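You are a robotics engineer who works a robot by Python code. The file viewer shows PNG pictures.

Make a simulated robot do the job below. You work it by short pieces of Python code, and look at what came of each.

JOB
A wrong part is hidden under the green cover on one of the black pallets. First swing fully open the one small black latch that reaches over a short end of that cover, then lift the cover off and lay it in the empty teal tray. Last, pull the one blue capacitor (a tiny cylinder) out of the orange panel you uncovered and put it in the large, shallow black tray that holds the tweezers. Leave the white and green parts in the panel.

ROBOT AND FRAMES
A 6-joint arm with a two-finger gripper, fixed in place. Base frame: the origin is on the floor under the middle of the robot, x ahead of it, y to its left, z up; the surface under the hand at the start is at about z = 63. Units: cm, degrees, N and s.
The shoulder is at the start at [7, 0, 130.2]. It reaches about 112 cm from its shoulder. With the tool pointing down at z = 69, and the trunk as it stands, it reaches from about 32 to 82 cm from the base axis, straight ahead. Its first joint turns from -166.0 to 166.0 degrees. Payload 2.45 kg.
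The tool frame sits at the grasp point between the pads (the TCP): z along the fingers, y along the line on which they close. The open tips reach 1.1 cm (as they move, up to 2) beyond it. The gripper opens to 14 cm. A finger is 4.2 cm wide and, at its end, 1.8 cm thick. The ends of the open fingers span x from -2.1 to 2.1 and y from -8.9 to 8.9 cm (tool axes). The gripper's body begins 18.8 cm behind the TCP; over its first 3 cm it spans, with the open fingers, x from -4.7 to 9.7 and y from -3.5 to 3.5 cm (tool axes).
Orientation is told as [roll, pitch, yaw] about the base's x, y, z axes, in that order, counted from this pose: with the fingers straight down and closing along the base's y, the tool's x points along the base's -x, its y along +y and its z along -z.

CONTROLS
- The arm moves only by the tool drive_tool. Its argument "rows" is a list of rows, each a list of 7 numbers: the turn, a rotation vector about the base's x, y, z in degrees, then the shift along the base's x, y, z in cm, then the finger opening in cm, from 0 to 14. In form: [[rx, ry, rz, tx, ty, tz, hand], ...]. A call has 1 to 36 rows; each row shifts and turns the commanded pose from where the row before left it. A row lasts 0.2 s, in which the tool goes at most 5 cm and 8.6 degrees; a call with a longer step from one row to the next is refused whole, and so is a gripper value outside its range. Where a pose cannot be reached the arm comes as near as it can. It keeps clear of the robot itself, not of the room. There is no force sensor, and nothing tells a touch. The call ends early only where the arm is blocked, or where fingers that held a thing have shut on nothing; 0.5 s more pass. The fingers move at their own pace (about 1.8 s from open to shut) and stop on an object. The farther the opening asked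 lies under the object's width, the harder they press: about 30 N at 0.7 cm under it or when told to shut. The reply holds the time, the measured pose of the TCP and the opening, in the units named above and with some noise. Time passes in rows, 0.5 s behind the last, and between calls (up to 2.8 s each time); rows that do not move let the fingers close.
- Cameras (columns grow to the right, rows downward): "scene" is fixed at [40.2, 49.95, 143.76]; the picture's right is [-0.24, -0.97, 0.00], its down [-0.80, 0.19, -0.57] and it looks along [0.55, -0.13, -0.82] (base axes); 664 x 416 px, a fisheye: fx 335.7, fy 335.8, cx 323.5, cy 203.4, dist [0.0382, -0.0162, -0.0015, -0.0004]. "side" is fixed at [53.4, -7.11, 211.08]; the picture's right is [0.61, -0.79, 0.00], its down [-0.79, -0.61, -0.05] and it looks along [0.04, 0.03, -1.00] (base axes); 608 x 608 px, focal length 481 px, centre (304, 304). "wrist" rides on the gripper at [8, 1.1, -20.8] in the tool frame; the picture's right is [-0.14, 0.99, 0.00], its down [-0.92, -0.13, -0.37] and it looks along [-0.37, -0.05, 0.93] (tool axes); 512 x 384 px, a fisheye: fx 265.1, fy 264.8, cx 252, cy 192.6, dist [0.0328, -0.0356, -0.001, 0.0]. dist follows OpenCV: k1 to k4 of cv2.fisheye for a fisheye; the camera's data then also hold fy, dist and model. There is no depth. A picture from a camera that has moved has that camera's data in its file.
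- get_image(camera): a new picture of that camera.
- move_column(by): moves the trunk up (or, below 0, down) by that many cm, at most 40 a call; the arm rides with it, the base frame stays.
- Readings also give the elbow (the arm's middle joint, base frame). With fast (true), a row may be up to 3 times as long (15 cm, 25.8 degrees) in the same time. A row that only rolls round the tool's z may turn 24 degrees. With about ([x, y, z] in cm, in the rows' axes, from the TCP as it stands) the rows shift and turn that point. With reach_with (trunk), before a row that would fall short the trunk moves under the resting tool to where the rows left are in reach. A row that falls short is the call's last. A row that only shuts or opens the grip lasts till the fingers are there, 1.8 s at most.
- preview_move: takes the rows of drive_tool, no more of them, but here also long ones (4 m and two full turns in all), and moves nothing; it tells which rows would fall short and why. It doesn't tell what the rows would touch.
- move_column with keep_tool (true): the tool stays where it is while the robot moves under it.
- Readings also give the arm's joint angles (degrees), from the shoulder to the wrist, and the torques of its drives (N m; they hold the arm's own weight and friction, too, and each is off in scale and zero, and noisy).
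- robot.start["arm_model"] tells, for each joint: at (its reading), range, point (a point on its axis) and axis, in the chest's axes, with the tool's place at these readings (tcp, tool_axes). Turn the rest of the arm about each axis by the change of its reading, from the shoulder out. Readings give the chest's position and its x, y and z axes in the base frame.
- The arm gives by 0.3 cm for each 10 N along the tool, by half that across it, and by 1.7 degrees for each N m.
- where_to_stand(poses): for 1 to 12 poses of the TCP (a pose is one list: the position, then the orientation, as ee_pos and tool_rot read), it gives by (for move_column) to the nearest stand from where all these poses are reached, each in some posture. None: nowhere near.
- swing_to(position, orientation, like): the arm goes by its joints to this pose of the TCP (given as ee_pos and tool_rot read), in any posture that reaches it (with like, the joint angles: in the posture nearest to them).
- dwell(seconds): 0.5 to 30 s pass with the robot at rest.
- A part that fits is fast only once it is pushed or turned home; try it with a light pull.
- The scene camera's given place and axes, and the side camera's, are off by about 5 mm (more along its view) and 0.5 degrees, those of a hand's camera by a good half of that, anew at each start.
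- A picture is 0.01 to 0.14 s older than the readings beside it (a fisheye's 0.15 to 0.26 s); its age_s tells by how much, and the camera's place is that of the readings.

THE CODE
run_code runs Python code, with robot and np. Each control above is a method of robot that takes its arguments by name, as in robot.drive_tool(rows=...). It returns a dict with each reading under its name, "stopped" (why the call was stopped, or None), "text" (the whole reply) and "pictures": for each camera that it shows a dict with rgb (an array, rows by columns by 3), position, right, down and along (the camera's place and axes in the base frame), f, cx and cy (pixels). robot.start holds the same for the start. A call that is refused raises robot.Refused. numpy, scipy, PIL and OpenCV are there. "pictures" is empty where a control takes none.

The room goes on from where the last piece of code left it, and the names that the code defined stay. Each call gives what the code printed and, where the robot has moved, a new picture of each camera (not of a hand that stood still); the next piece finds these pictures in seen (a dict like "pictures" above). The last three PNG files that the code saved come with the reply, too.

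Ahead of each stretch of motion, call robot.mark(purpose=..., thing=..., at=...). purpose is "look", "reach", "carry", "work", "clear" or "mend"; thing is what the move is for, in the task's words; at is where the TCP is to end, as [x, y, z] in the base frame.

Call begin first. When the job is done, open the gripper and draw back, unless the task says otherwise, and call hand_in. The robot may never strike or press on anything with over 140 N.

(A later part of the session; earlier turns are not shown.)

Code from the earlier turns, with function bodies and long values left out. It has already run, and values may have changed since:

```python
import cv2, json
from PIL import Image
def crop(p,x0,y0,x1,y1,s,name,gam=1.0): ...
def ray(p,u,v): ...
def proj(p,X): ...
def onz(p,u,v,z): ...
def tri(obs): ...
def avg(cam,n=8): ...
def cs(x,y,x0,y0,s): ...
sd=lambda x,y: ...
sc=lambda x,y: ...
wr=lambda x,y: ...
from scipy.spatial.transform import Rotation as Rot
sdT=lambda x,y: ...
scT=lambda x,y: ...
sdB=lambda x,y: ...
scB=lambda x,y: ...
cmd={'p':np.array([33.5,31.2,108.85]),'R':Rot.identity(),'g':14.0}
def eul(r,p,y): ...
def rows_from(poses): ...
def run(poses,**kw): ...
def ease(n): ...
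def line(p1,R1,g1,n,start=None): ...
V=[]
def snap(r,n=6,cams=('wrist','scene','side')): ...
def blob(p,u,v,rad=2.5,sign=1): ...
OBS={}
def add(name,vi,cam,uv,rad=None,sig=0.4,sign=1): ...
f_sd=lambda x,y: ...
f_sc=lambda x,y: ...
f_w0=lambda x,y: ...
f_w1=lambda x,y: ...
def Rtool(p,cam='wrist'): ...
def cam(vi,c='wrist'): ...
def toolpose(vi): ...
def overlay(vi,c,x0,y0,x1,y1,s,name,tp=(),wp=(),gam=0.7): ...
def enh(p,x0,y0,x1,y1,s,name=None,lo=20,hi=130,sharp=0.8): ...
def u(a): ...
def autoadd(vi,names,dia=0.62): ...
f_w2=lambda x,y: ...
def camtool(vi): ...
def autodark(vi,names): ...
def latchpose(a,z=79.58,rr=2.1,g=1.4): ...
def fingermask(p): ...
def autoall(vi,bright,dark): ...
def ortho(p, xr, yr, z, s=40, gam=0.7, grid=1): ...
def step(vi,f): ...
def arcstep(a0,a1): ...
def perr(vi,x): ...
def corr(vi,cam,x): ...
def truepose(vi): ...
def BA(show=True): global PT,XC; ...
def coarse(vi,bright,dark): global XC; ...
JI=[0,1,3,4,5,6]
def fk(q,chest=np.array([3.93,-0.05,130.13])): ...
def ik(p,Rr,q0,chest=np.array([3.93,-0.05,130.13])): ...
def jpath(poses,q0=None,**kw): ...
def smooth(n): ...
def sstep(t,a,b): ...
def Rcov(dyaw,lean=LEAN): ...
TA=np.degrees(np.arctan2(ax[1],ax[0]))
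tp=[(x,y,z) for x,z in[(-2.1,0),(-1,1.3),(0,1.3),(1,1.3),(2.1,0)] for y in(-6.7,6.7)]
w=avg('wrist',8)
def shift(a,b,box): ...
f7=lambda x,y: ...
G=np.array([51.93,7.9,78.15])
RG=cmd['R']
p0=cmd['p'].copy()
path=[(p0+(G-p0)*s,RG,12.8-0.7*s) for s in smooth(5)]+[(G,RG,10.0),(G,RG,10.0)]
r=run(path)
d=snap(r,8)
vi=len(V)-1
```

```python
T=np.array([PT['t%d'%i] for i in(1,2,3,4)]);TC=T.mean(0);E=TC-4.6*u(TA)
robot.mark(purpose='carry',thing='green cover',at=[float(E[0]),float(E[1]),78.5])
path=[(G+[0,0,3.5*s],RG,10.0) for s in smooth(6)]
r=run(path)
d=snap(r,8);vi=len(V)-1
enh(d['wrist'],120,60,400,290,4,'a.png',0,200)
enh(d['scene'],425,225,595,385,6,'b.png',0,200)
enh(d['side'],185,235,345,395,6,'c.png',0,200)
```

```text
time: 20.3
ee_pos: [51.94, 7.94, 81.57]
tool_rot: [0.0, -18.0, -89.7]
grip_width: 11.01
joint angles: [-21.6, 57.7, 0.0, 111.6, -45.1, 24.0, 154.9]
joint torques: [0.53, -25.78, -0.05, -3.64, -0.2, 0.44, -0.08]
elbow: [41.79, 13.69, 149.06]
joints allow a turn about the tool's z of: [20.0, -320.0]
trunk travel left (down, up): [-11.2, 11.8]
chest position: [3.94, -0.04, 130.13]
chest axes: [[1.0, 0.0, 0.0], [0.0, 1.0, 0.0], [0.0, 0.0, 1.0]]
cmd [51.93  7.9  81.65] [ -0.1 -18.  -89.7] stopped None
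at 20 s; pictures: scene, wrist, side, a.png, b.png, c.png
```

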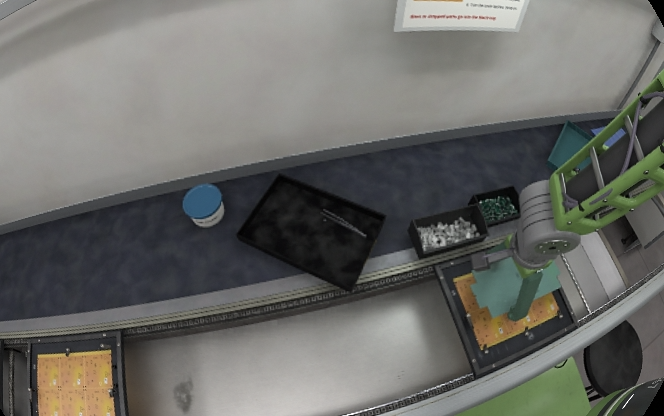

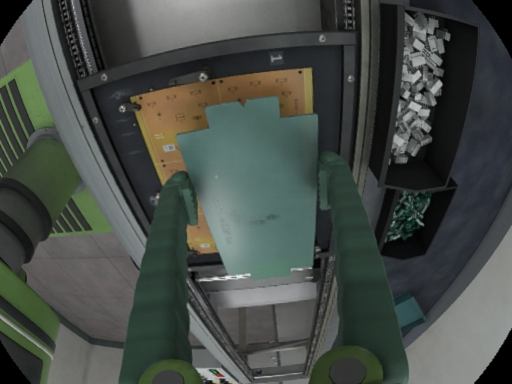

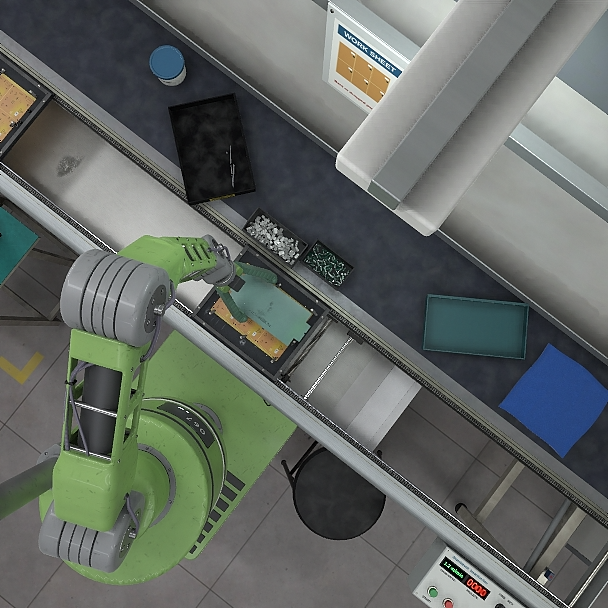

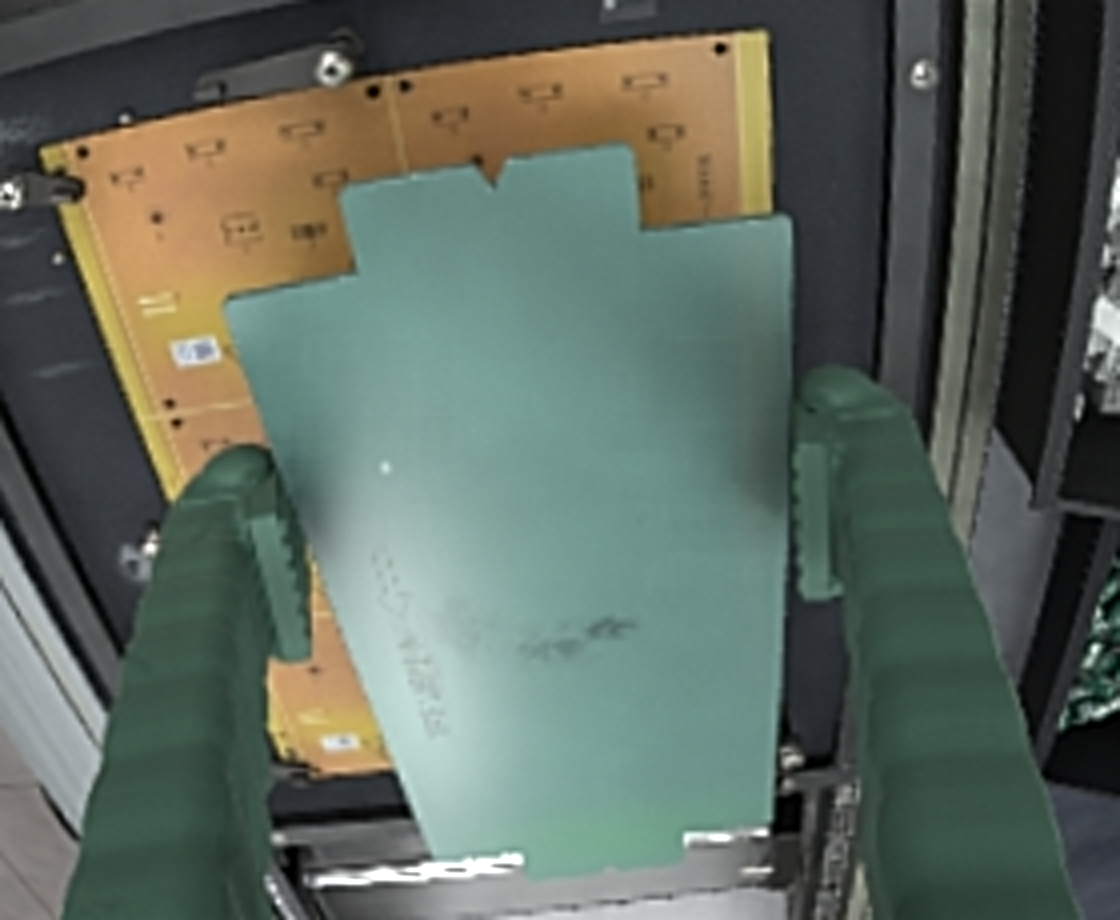

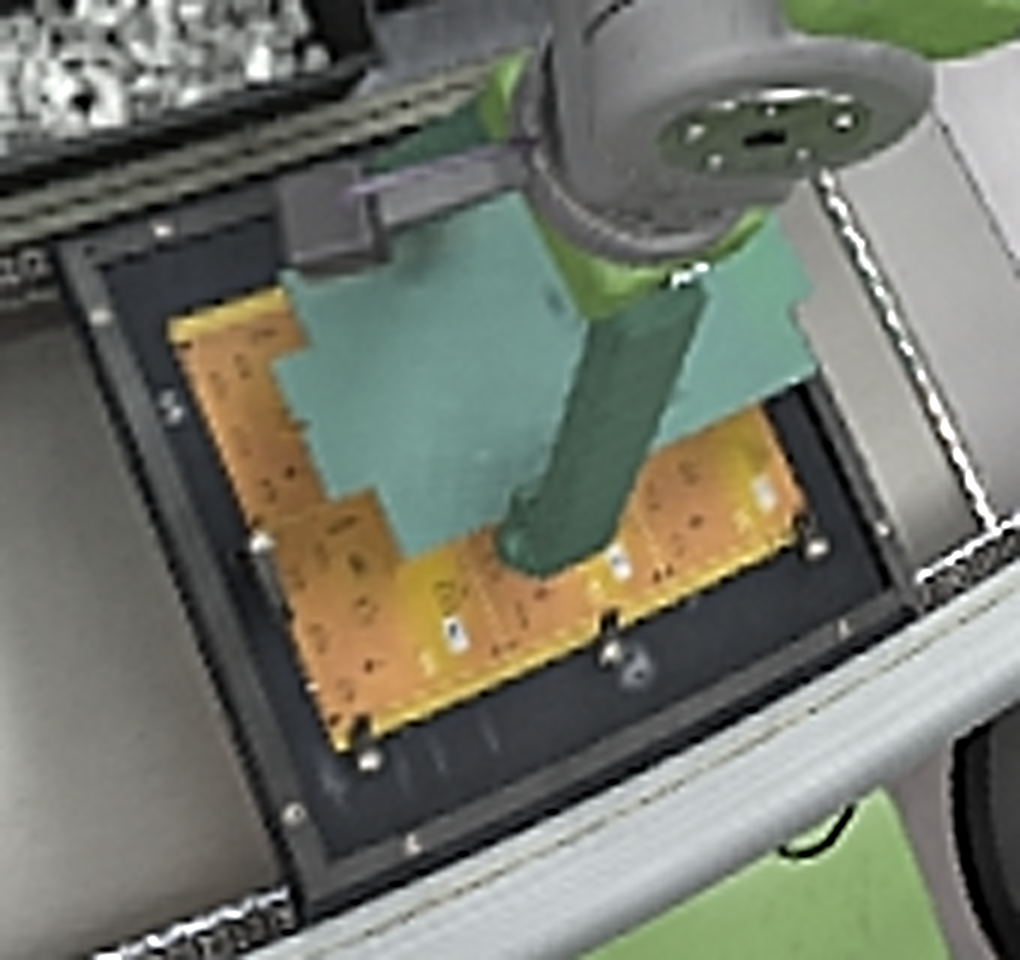

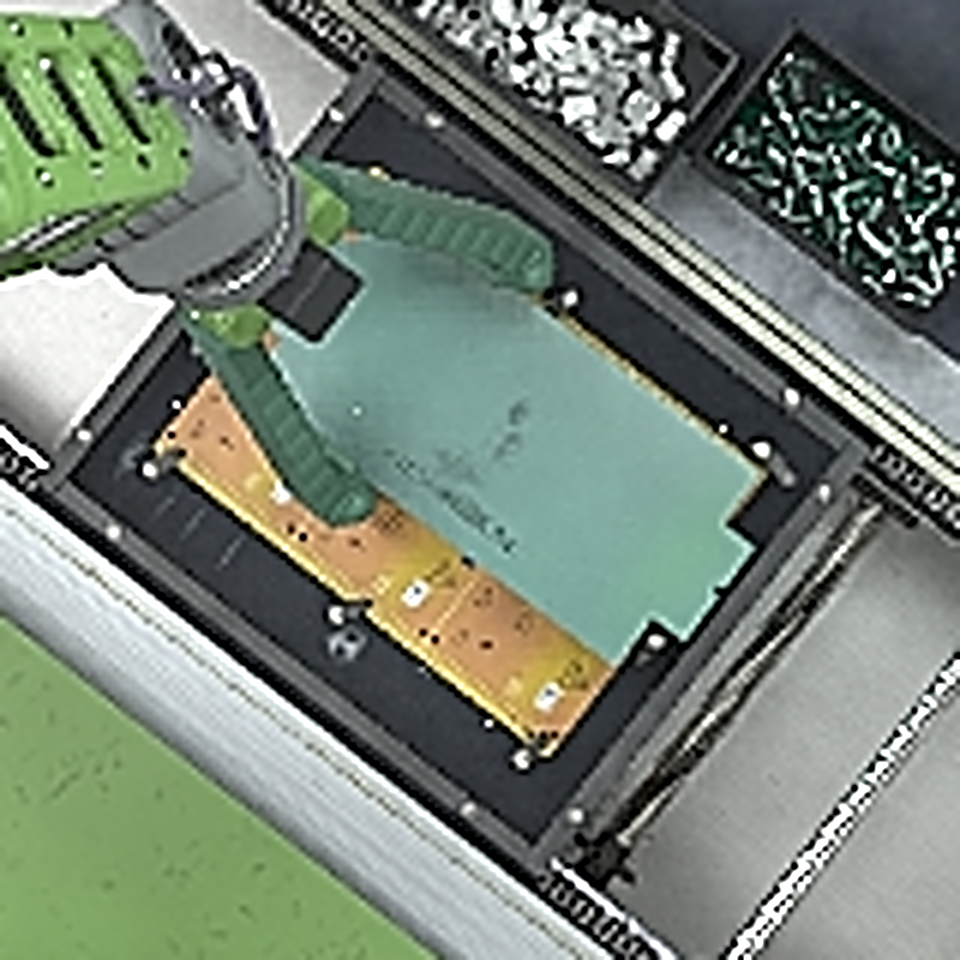

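```python
w=avg('wrist',8)
print(shift(w,V[9]['wrist'],(235,205,290,235)),shift(V[9]['wrist'],V[8]['wrist'],(235,205,290,235)))
for p in(V[8]['wrist'],V[9]['wrist'],w): print(np.round(blob(p,272,217,5,-1),2),np.round(blob(p,216,176,2.5),2))
print(tri([(cam(0,'side'),*f_sd(737,57)),(cam(7),*cs(893,384,0,0,2))]))
print(tri([(cam(0,'side'),*f_sd(795,33)),(cam(7),*cs(914,380,0,0,2))]))
print(onz(cam(0,'side'),338,287,82),onz(cam(0,'side'),354,267,82))
Image.fromarray(np.vstack([enh(p,205,245,330,295,8,None,0,200) for p in(V[8]['wrist'],V[9]['wrist'],w)])).save('a.png')
```

```text
[ 0.02 -0.  ] [-0.04  1.46]
[271.48 218.01] [215.88 176.25]
[271.52 216.46] [215.9  176.49]
[271.53 216.47] [215.88 176.49]
(array([71.89505238,  5.3260643 , 82.01594109]), [0.0, 0.0])
(array([74.70223901,  4.17105551, 80.90770758]), [0.22, 0.22])
[67.72839856 -8.34962976 82.        ] [74.68517559 -8.4628966  82.        ]
at 20 s; pictures: a.png
```

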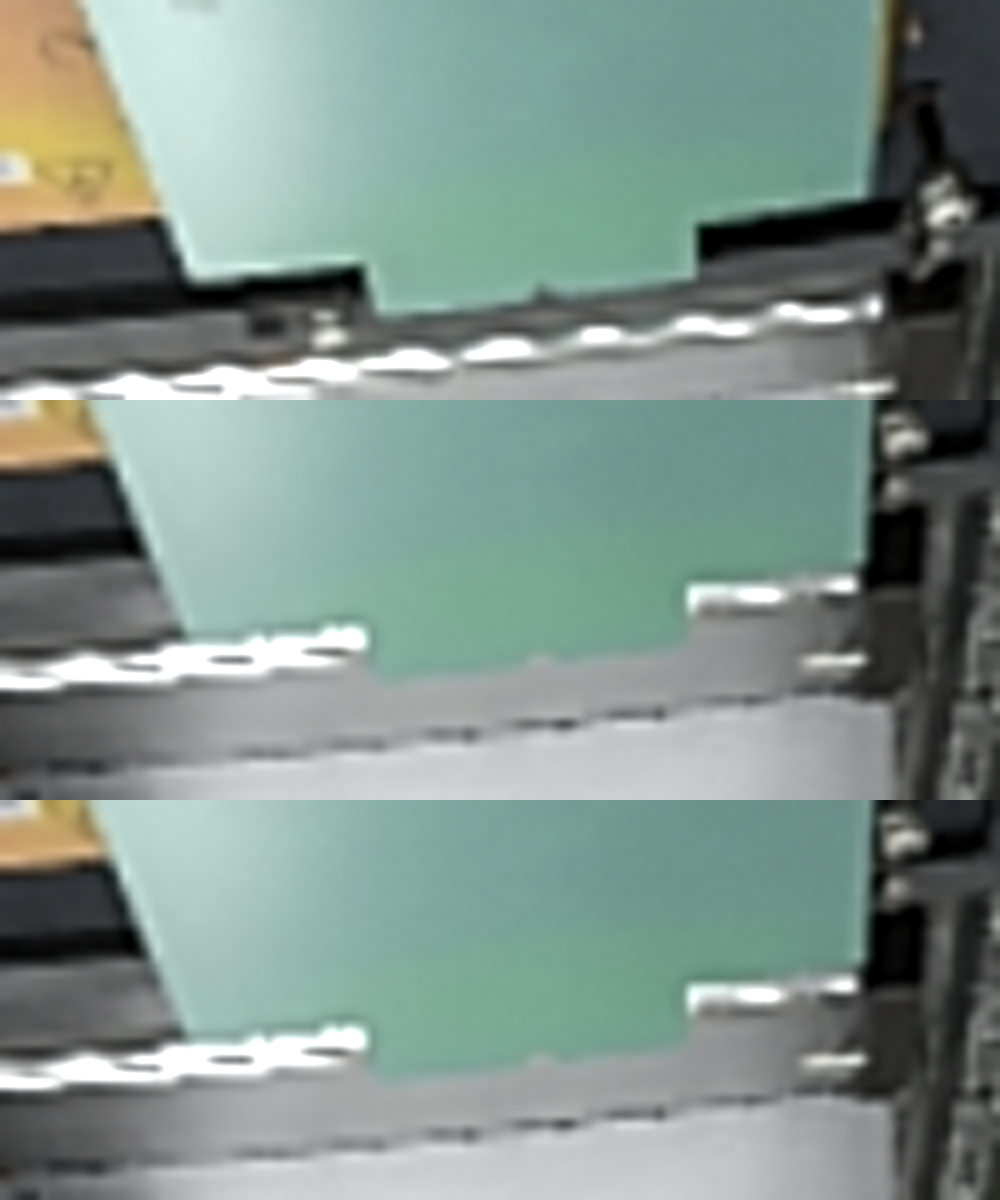

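```python
from math import comb
def bez(Ps,ss):
    Ps=np.array(Ps,float);n=len(Ps)-1;t=np.linspace(0,1,400)
    C=sum(comb(n,i)*((1-t)**(n-i)*t**i)[:,None]*Ps[i] for i in range(n+1))
    L=np.r_[0,np.cumsum(np.linalg.norm(np.diff(C,axis=0),axis=1))];L/=L[-1]
    return np.stack([np.interp(ss,L,C[:,k]) for k in range(3)],1)
ax=(T[1]-T[0]+T[2]-T[3]);TA=np.degrees(np.arctan2(ax[1],ax[0]));E=TC-4.5*u(TA);print(E,TA)
ss=smooth(22)
Q=bez([cmd['p'],[52,4,89],[64,-27,90],[E[0],E[1],83.5]],ss)
path=[(q,Rcov(0.3+(TA+90-0.3)*s,18-2*s),10.0) for q,s in zip(Q,ss)]
# sign check: the far end must rise with the lean change
far=np.array([0,-16.7,-0.6]);print((Rcov(0,16)*Rcov(0,18).inv()).apply(far),(Rcov(0,20)*Rcov(0,18).inv()).apply(far))
sgn=1 if (Rcov(0,20)*Rcov(0,18).inv()).apply(far)[2]>far[2] else -1
path=[(q,Rcov(0.3+(TA+90-0.3)*s,18+sgn*2*s),10.0) for q,s in zip(Q,ss)]
print(robot.preview_move(rows=rows_from(path))['text'])
r=run(path)
d=snap(r,8);vi=len(V)-1
crop(d['wrist'],90,20,420,340,3,'a.png',0.7)
crop(d['side'],410,275,550,375,7,'b.png',0.7)
crop(d['side'],185,235,345,395,6,'c.png',0.7)
```

```text
[ 80.31409463 -41.2094829   78.98475488] -57.790588467059955
[  0.         -16.66888711  -1.18245609] [-8.56130249e-18 -1.67107665e+01 -1.68129013e-02]
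every row is in reach
time: 25.2
ee_pos: [80.26, -41.36, 83.36]
tool_rot: [-0.4, -20.0, -57.8]
grip_width: 11.01
joint angles: [25.2, 80.2, 0.0, 46.6, -18.1, 37.7, 45.5]
joint torques: [0.47, -35.8, 0.32, -12.4, -0.42, -0.68, -0.04]
elbow: [44.71, -17.89, 133.09]
joints allow a turn about the tool's z of: [120.0, -210.0]
trunk travel left (down, up): [-11.2, 11.8]
chest position: [3.97, -0.05, 130.13]
chest axes: [[1.0, 0.0, -0.0002], [0.0, 1.0, 0.0], [0.0002, 0.0, 1.0]]
cmd [ 80.31 -41.21  83.5 ] [  0.  -20.  -57.8] stopped None
at 25 s; pictures: scene, wrist, side, a.png, b.png, c.png
```

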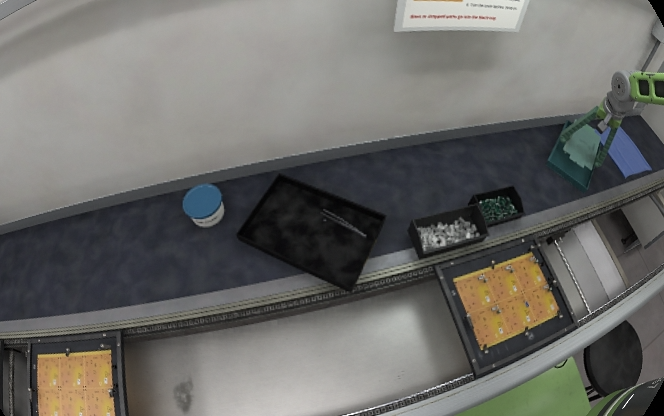

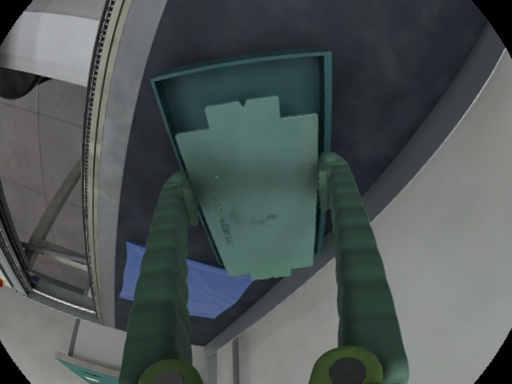

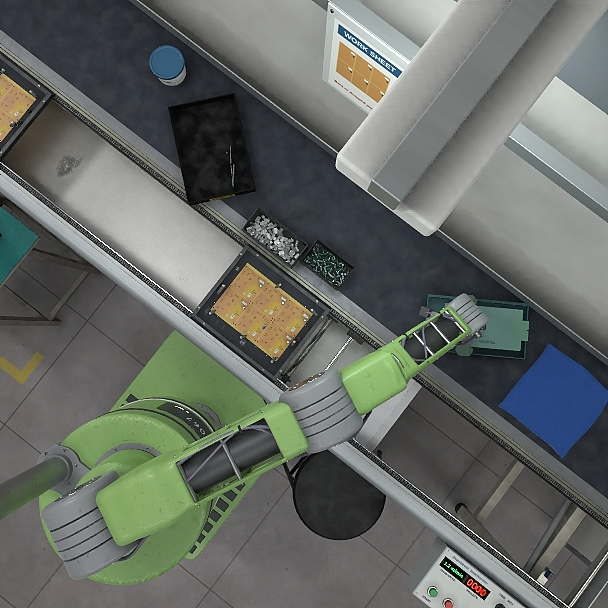

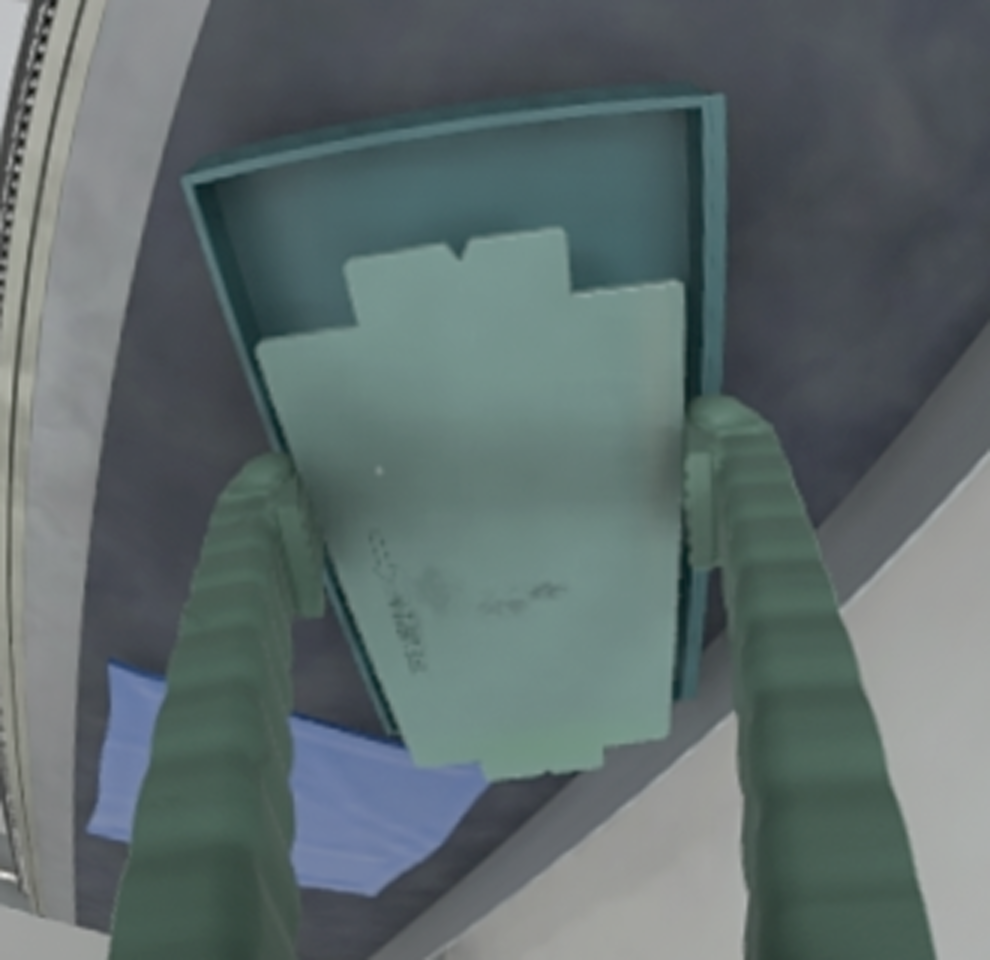

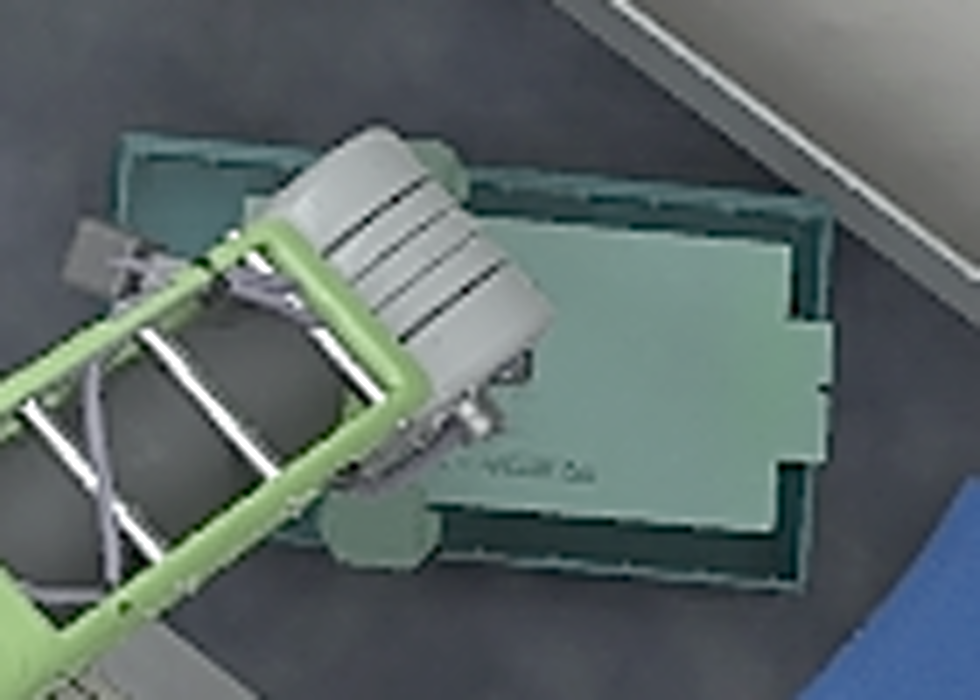

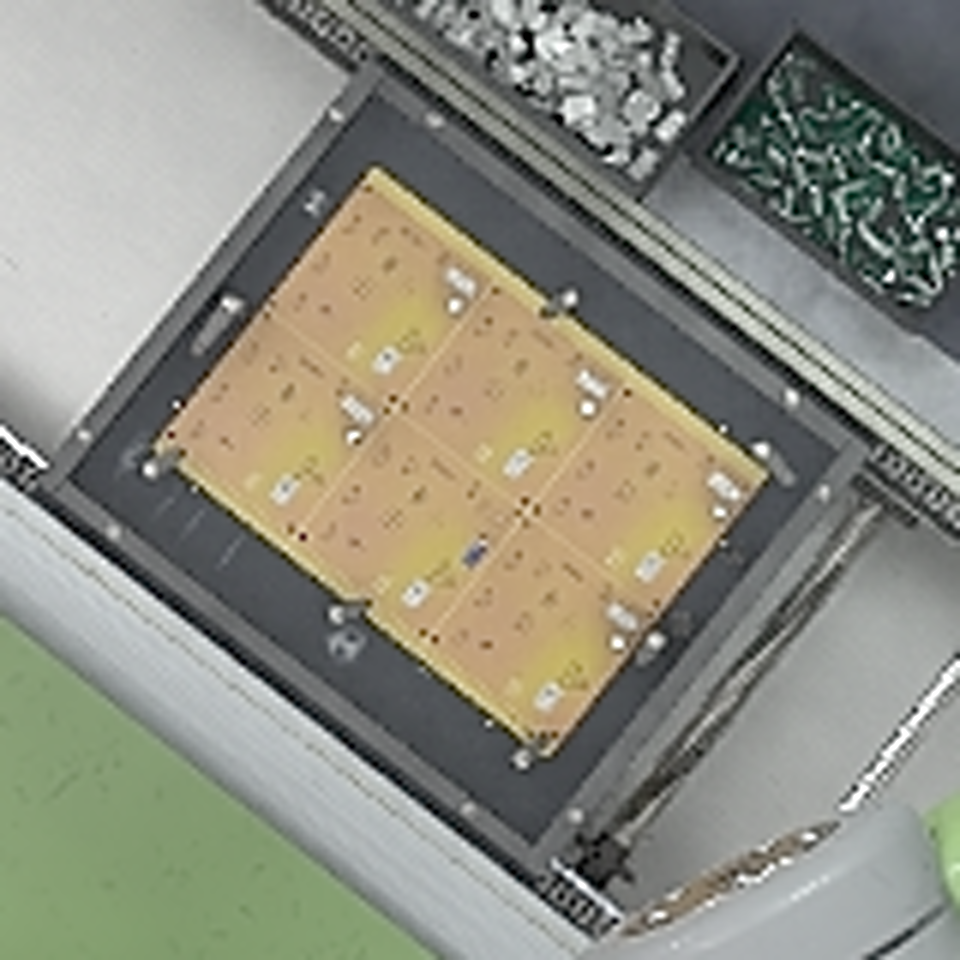

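```python
vi=10;V[vi]['wrist']=avg('wrist',8)
f10=lambda x,y:cs(x,y,90,20,3)
for n,uv in[('t4',(190,181)),('t1',(712,101)),('t3',(392,735)),('t2',(688,696))]: add(n,vi,'wrist',f10(*uv),sig=0.6)
BA(['t1','t2','t3','t4','spot'])
T=np.array([PT['t%d'%i] for i in(1,2,3,4)]);zr=T[:,2].mean()
tt,RR=truepose(vi);print(tt)
def ortho2(p,o,ang,ar,br,z,s=30,lo=0,hi=130,grid=1):
    A=u(ang);Bv=u(ang+90)
    a=ar[0]+(np.arange(int((ar[1]-ar[0])*s))+.5)/s;b=br[1]-(np.arange(int((br[1]-br[0])*s))+.5)/s
    bb,aa=np.meshgrid(b,a,indexing='ij');X=np.array([o[0],o[1],z])+aa.reshape(-1,1)*A+bb.reshape(-1,1)*Bv
    uv=proj(p,X).astype(np.float32).reshape(*aa.shape,2)
    im=cv2.remap(p['rgbf'].astype(np.float32),uv[...,0],uv[...,1],cv2.INTER_CUBIC);im=np.clip((im-lo)/(hi-lo)*255,0,255).astype(np.uint8)
    if grid:
      for y in np.arange(np.ceil(br[0]/grid)*grid,br[1],grid):
        v=int((br[1]-y)*s);cv2.putText(im,'%g'%y,(0,v+4),0,0.4,(255,255,0),1)
        for x in np.arange(np.ceil(ar[0]/grid)*grid,ar[1],grid):
            uu=int((x-ar[0])*s);cv2.circle(im,(uu,v),1,(255,0,0),-1);cv2.putText(im,'%g'%x,(uu-8,12),0,0.35,(255,255,0),1)
    return im
yawt=np.degrees(np.arctan2(RR[1,1],RR[0,1]))-90;print(yawt,zr)
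Image.fromarray(ortho2(cam(vi),tt,yawt,(-12,21),(-10,10),zr,32)).save('a.png')
Image.fromarray(ortho2(cam(vi),tt,yawt,(-12,21),(-10,10),tt[2]-0.6,32)).save('b.png')
Image.fromarray(ortho2(cam(0,'side'),tt,yawt,(-12,21),(-10,10),zr,32)).save('c.png')
# floor height from the inner corners
for n,uv in[('t4',(208,186)),('t1',(685,112))]:
    print(n,[ (z,(onz(cam(vi),*f10(*uv),z)-PT[n])[:2].round(2)) for z in(76,76.5,77)])
print(tri([(cam(0,'side'),*cs(799,228,410,275,7)),(cam(0,'scene'),*cs(352,172,535,110,11))]))
for z in(76,76.3,76.6,77): print(z,(proj(cam(0,'scene'),[[*PT['t1'][:2],z],[*PT['t4'][:2],z],[*PT['t2'][:2],z],[*PT['t3'][:2],z]])-[535,110]+.5).__mul__(11).round().tolist())
```

```text
cams [[0.03, -0.02, -0.6, -0.43, 0.25, -0.25], [0.24, 0.13, 0.78, -0.78, -0.13, 0.04], [-0.28, 0.36, -0.38, -0.14, 0.18, -0.16]] rms 0.71
[[-0.02 -0.    0.01 -0.11  0.07 -0.01  0.  ]
 [ 0.   -0.   -0.02  0.02  0.02 -0.02 -0.31]
 [ 0.01  0.05 -0.11  0.17 -0.08 -0.19 -0.31]
 [-0.01 -0.02  0.04  0.04  0.08  0.05  0.24]
 [-0.   -0.11 -0.01 -0.04  0.04  0.01  0.06]
 [ 0.07  0.12  0.02  0.06 -0.05  0.04  0.33]
 [ 0.03 -0.05 -0.05  0.14 -0.03 -0.01  0.07]
 [-0.05  0.03  0.09  0.06  0.07  0.55  0.  ]
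 [ 0.    0.   -0.    0.    0.   -0.   -0.  ]
 [-0.    0.    0.    0.    0.   -0.   -0.  ]
 [-0.01 -0.    0.01  0.02 -0.01 -0.06 -0.  ]]
spot [48.69  9.32 77.5 ] [0.03 0.03 0.06]
t1 [ 81.8  -29.27  78.65] [0.08 0.07 0.14]
t2 [ 96.74 -52.8   78.65] [0.13 0.15 0.15]
t3 [ 84.14 -60.95  78.65] [0.11 0.17 0.15]
t4 [ 69.16 -37.34  78.65] [0.06 0.09 0.14]
big ('cov_nl', 0, 'scene') [-1.06  0.03]
big ('cov_fr', 0, 'side') [ 0.32 -1.26]
big ('s7', 5, 'wrist') [ 0.94 -1.15]
big ('s7', 6, 'wrist') [ 0.53 -0.98]
[ 80.25134677 -41.36246501  83.37217308]
-57.99689983640084 78.64885485732499
t4 [(76, array([ 0.15, -1.04])), (76.5, array([ 0.24, -0.84])), (77, array([ 0.32, -0.64]))]
t1 [(76, array([ 0.39, -0.87])), (76.5, array([ 0.21, -0.84])), (77, array([ 0.03, -0.8 ]))]
(array([ 95.91284174, -53.00369583,  76.89458799]), [0.03, 0.03])
76 [[103.0, 620.0], [520.0, 930.0], [322.0, 174.0], [681.0, 430.0]]
76.3 [[107.0, 613.0], [526.0, 923.0], [326.0, 167.0], [686.0, 424.0]]
76.6 [[112.0, 606.0], [531.0, 917.0], [330.0, 161.0], [690.0, 418.0]]
77 [[119.0, 597.0], [539.0, 909.0], [335.0, 152.0], [696.0, 410.0]]
at 25 s; pictures: a.png, b.png, c.png
```

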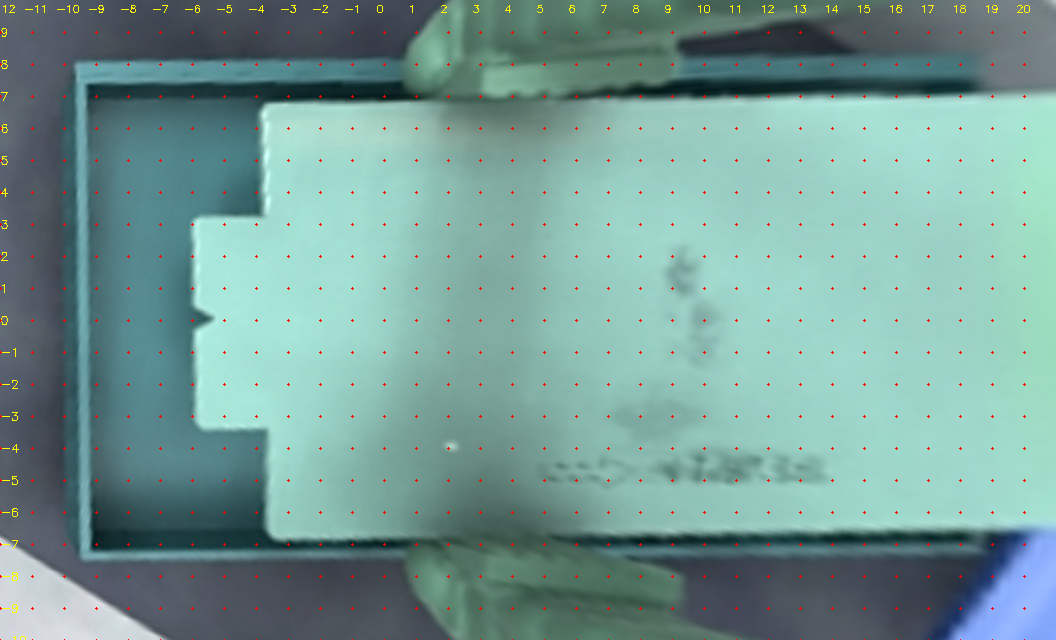

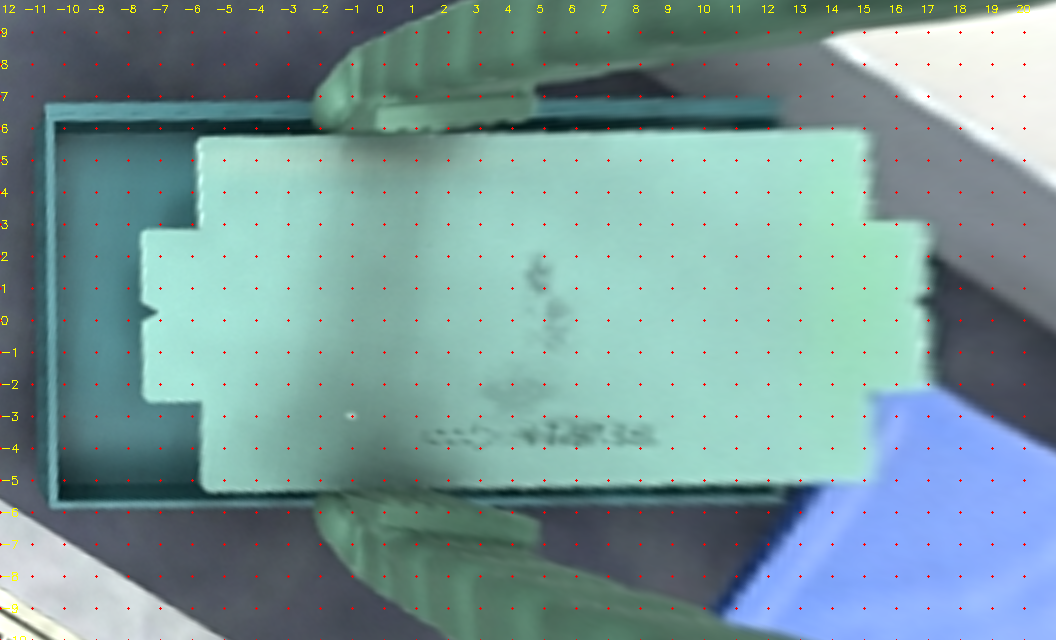

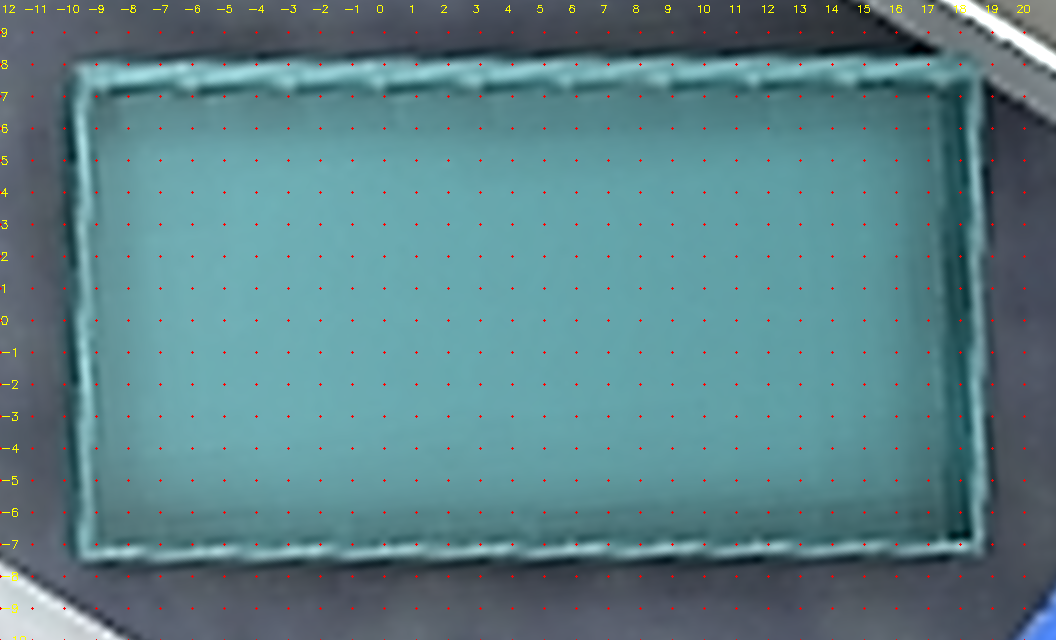

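```python
p0=cmd['p'].copy();RT=cmd['R']
Pl=p0-0.08*u(yawt+90)-0.15*u(yawt);Pl[2]=79.15
path=[(p0+(Pl-p0)*s,RT,10.0) for s in smooth(8)]
print(robot.preview_move(rows=rows_from(path))['text'])
r=run(path)
d=snap(r,8);vi=len(V)-1
crop(d['wrist'],90,20,420,340,3,'a.png',0.7)
crop(d['side'],410,275,550,375,7,'b.png',0.7)
crop(d['scene'],535,110,625,200,11,'c.png',0.7)
```

```text
every row is in reach
time: 26.9
ee_pos: [80.19, -41.15, 80.35]
tool_rot: [0.6, -20.3, -57.9]
grip_width: 11.01
joint angles: [25.4, 83.6, 0.0, 44.6, -17.9, 35.6, 45.7]
joint torques: [-2.0, -18.76, 0.32, -4.38, 0.98, -0.72, -0.06]
elbow: [44.42, -17.94, 130.74]
joints allow a turn about the tool's z of: [120.0, -220.0]
trunk travel left (down, up): [-11.2, 11.8]
chest position: [3.77, 0.16, 130.2]
chest axes: [[1.0, 0.0, 0.0018], [0.0, 1.0, -0.0007], [-0.0018, 0.0007, 1.0]]
cmd [ 80.17 -41.12  79.15] [  0.  -20.  -57.8] stopped None
at 27 s; pictures: scene, wrist, side, a.png, b.png, c.png
```

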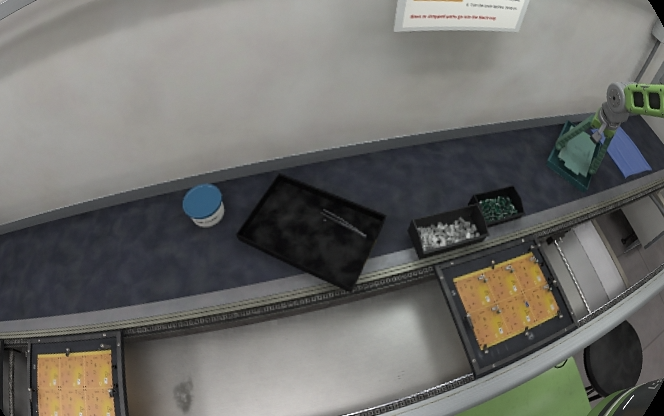

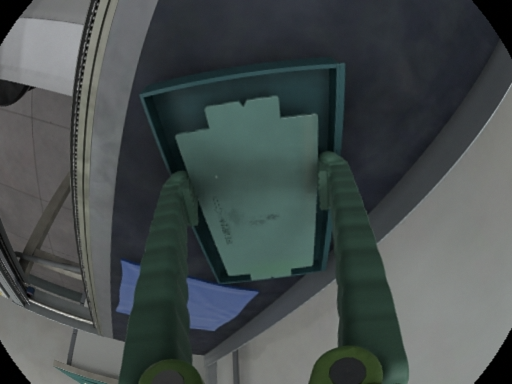

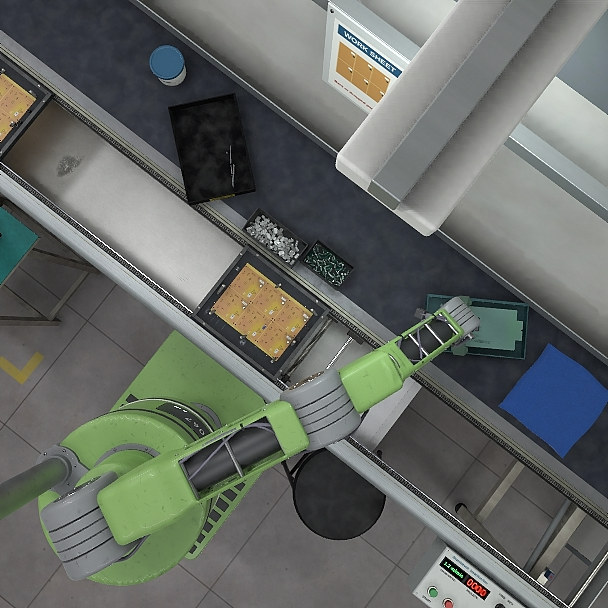

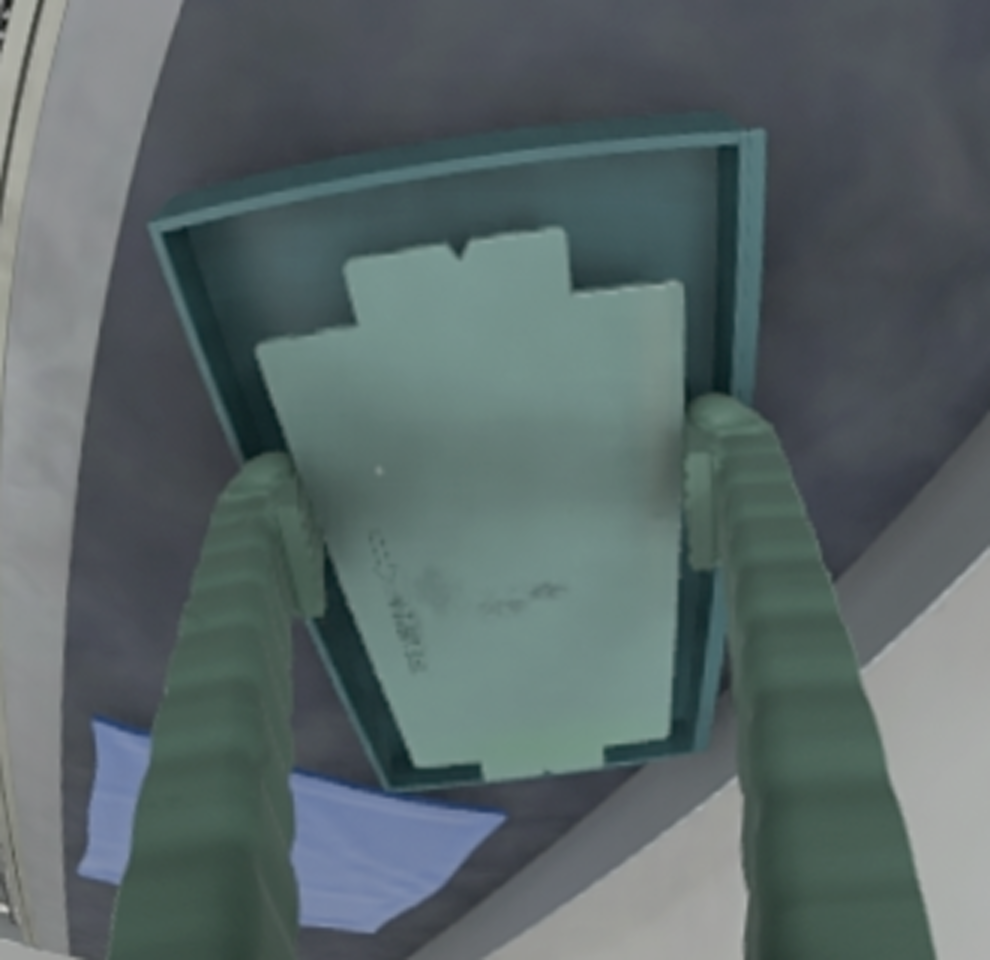

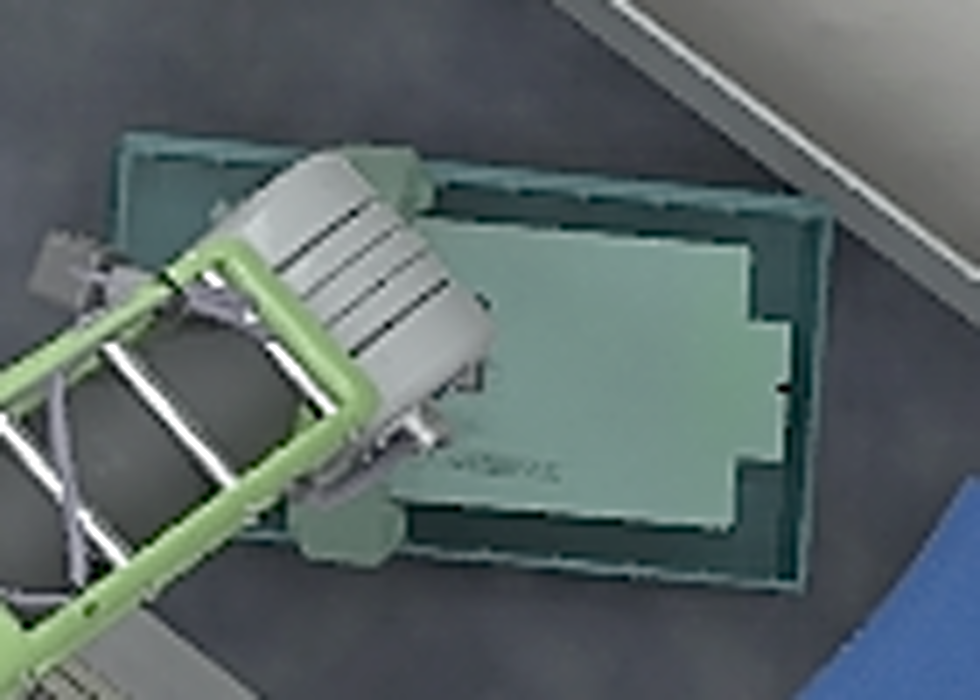

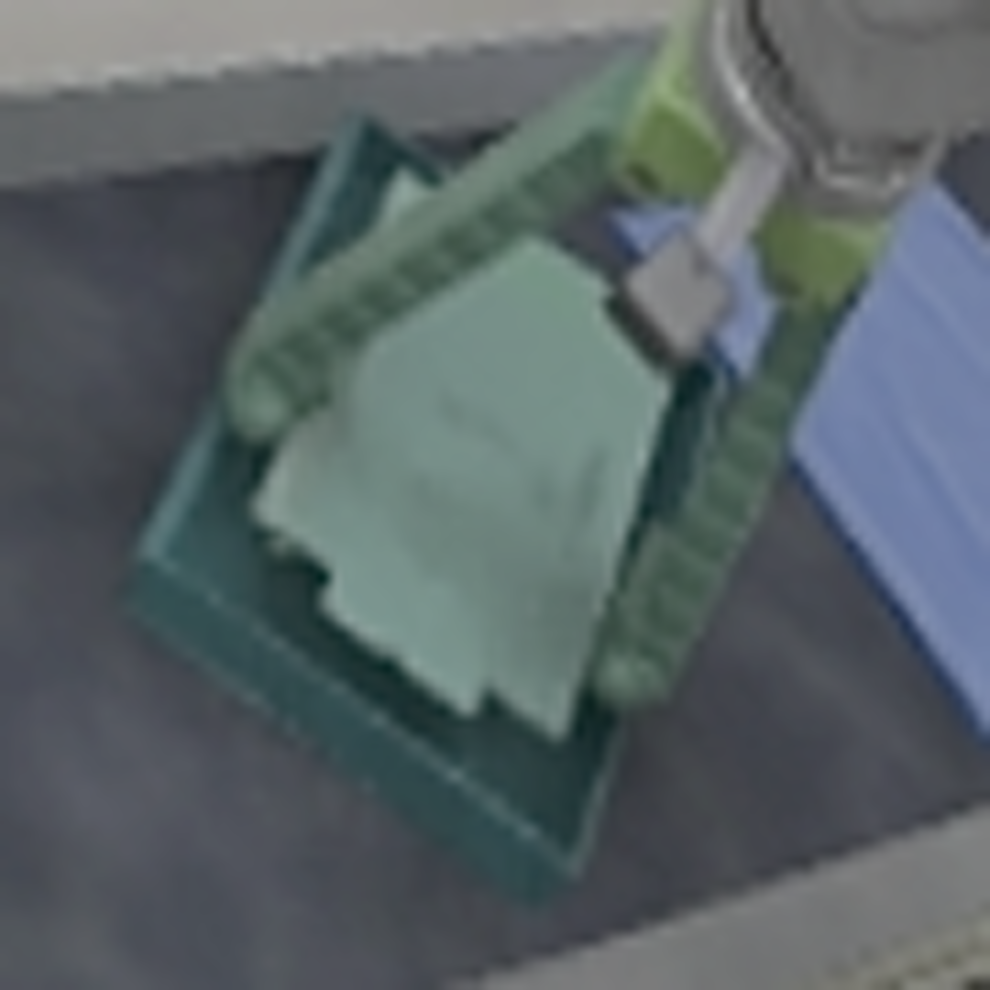

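```python
def jac(q):
    t0,Ra,_=fk(q);J=[]
    for j in JI:
        q2=np.array(q,float);q2[j]+=0.01;t1,Rb,_=fk(q2)
        J.append(np.r_[(t1-t0)/100,Rot.from_matrix(Rb@Ra.T).as_rotvec()]/np.radians(0.01))
    return np.array(J)
ra,rb=V[10]['r'],V[11]['r']
dt=(np.array(rb['joint torques'])-np.array(ra['joint torques']))[JI];J=jac(rb['joint angles']);print(dt)
A_,B_=u(yawt),u(yawt+90)
for b in(-7.3,-3,0,3,7.3):
    c=(b*B_+np.array([0,0,-1.7]))/100
    M=np.vstack([np.eye(3),np.array([[0,-c[2],c[1]],[c[2],0,-c[0]],[-c[1],c[0],0]])])
    W=np.array([1/.4,1/1.,1/.6,1/.1,1/.15,1/.08])
    f,res,_,_=np.linalg.lstsq((J@M)*W[:,None],-dt*W,rcond=None);print(b,round(f@A_,1),round(f@B_,1),round(f[2],1),res)
vi=11;V[vi]['wrist']=avg('wrist',8)
for n,uv in[('t4',(156,229)),('t1',(752,136)),('t3',(390,788)),('t2',(703,750))]: add(n,vi,'wrist',f10(*uv),sig=0.6)
BA(['t1','t2','t3','t4'])
T=np.array([PT['t%d'%i] for i in(1,2,3,4)]);zr=T[:,2].mean();tt,RR=truepose(vi)
Image.fromarray(ortho2(cam(vi),tt,yawt,(-12,21),(-10,10),zr,32)).save('a.png')
Image.fromarray(ortho2(cam(vi),tt,yawt,(-12,21),(-10,10),tt[2]-.6,32)).save('b.png')
Image.fromarray(np.hstack([enh(V[k]['scene'],550,115,615,190,9,None,10,140) for k in(10,11)])).save('c.png')
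```

```text
[-2.47 17.04  8.02  1.4  -0.04 -0.02]
-7.3 -1.9 -1.6 19.5 [75.28163815]
-3 -2.5 -3.5 22.7 [16.86635452]
0 -3.2 -5.1 24.4 [1.80853425]
3 -4.2 -6.9 25.7 [14.27044557]
7.3 -5.9 -9.6 26.5 [72.37906024]
cams [[0.04, -0.01, -0.62, -0.43, 0.24, -0.23], [0.21, 0.16, 0.77, -0.74, -0.11, 0.05], [-0.27, 0.35, -0.39, -0.16, 0.16, -0.14]] rms 0.71
[[-0.02  0.    0.01 -0.1   0.07 -0.   -0.  ]
 [ 0.   -0.   -0.02  0.01  0.02 -0.02 -0.31]
 [ 0.01  0.05 -0.11  0.16 -0.08 -0.19 -0.31]
 [-0.01 -0.02  0.04  0.04  0.08  0.05  0.24]
 [-0.   -0.11 -0.01 -0.04  0.04  0.01  0.06]
 [ 0.07  0.12  0.02  0.07 -0.05  0.04  0.33]
 [ 0.03 -0.06 -0.05  0.15 -0.03 -0.01  0.07]
 [-0.06  0.03  0.09  0.07  0.07  0.56  0.  ]
 [ 0.    0.   -0.   -0.   -0.   -0.    0.  ]
 [ 0.    0.    0.   -0.    0.   -0.   -0.  ]
 [-0.02 -0.03  0.03  0.01  0.01 -0.02 -0.  ]
 [ 0.01  0.03 -0.02 -0.02 -0.01 -0.08 -0.  ]]
t1 [ 81.77 -29.29  78.71] [0.07 0.05 0.13]
t2 [ 96.74 -52.79  78.71] [0.12 0.14 0.13]
t3 [ 84.08 -60.91  78.71] [0.09 0.16 0.13]
t4 [ 69.12 -37.39  78.71] [0.05 0.08 0.13]
big ('cov_nl', 0, 'scene') [-1.06  0.03]
big ('cov_fr', 0, 'side') [ 0.33 -1.26]
big ('s7', 5, 'wrist') [ 0.95 -1.16]
big ('s7', 6, 'wrist') [ 0.53 -0.98]
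big ('t4', 10, 'wrist') [-0.95  0.34]
at 27 s; pictures: a.png, b.png, c.png
```

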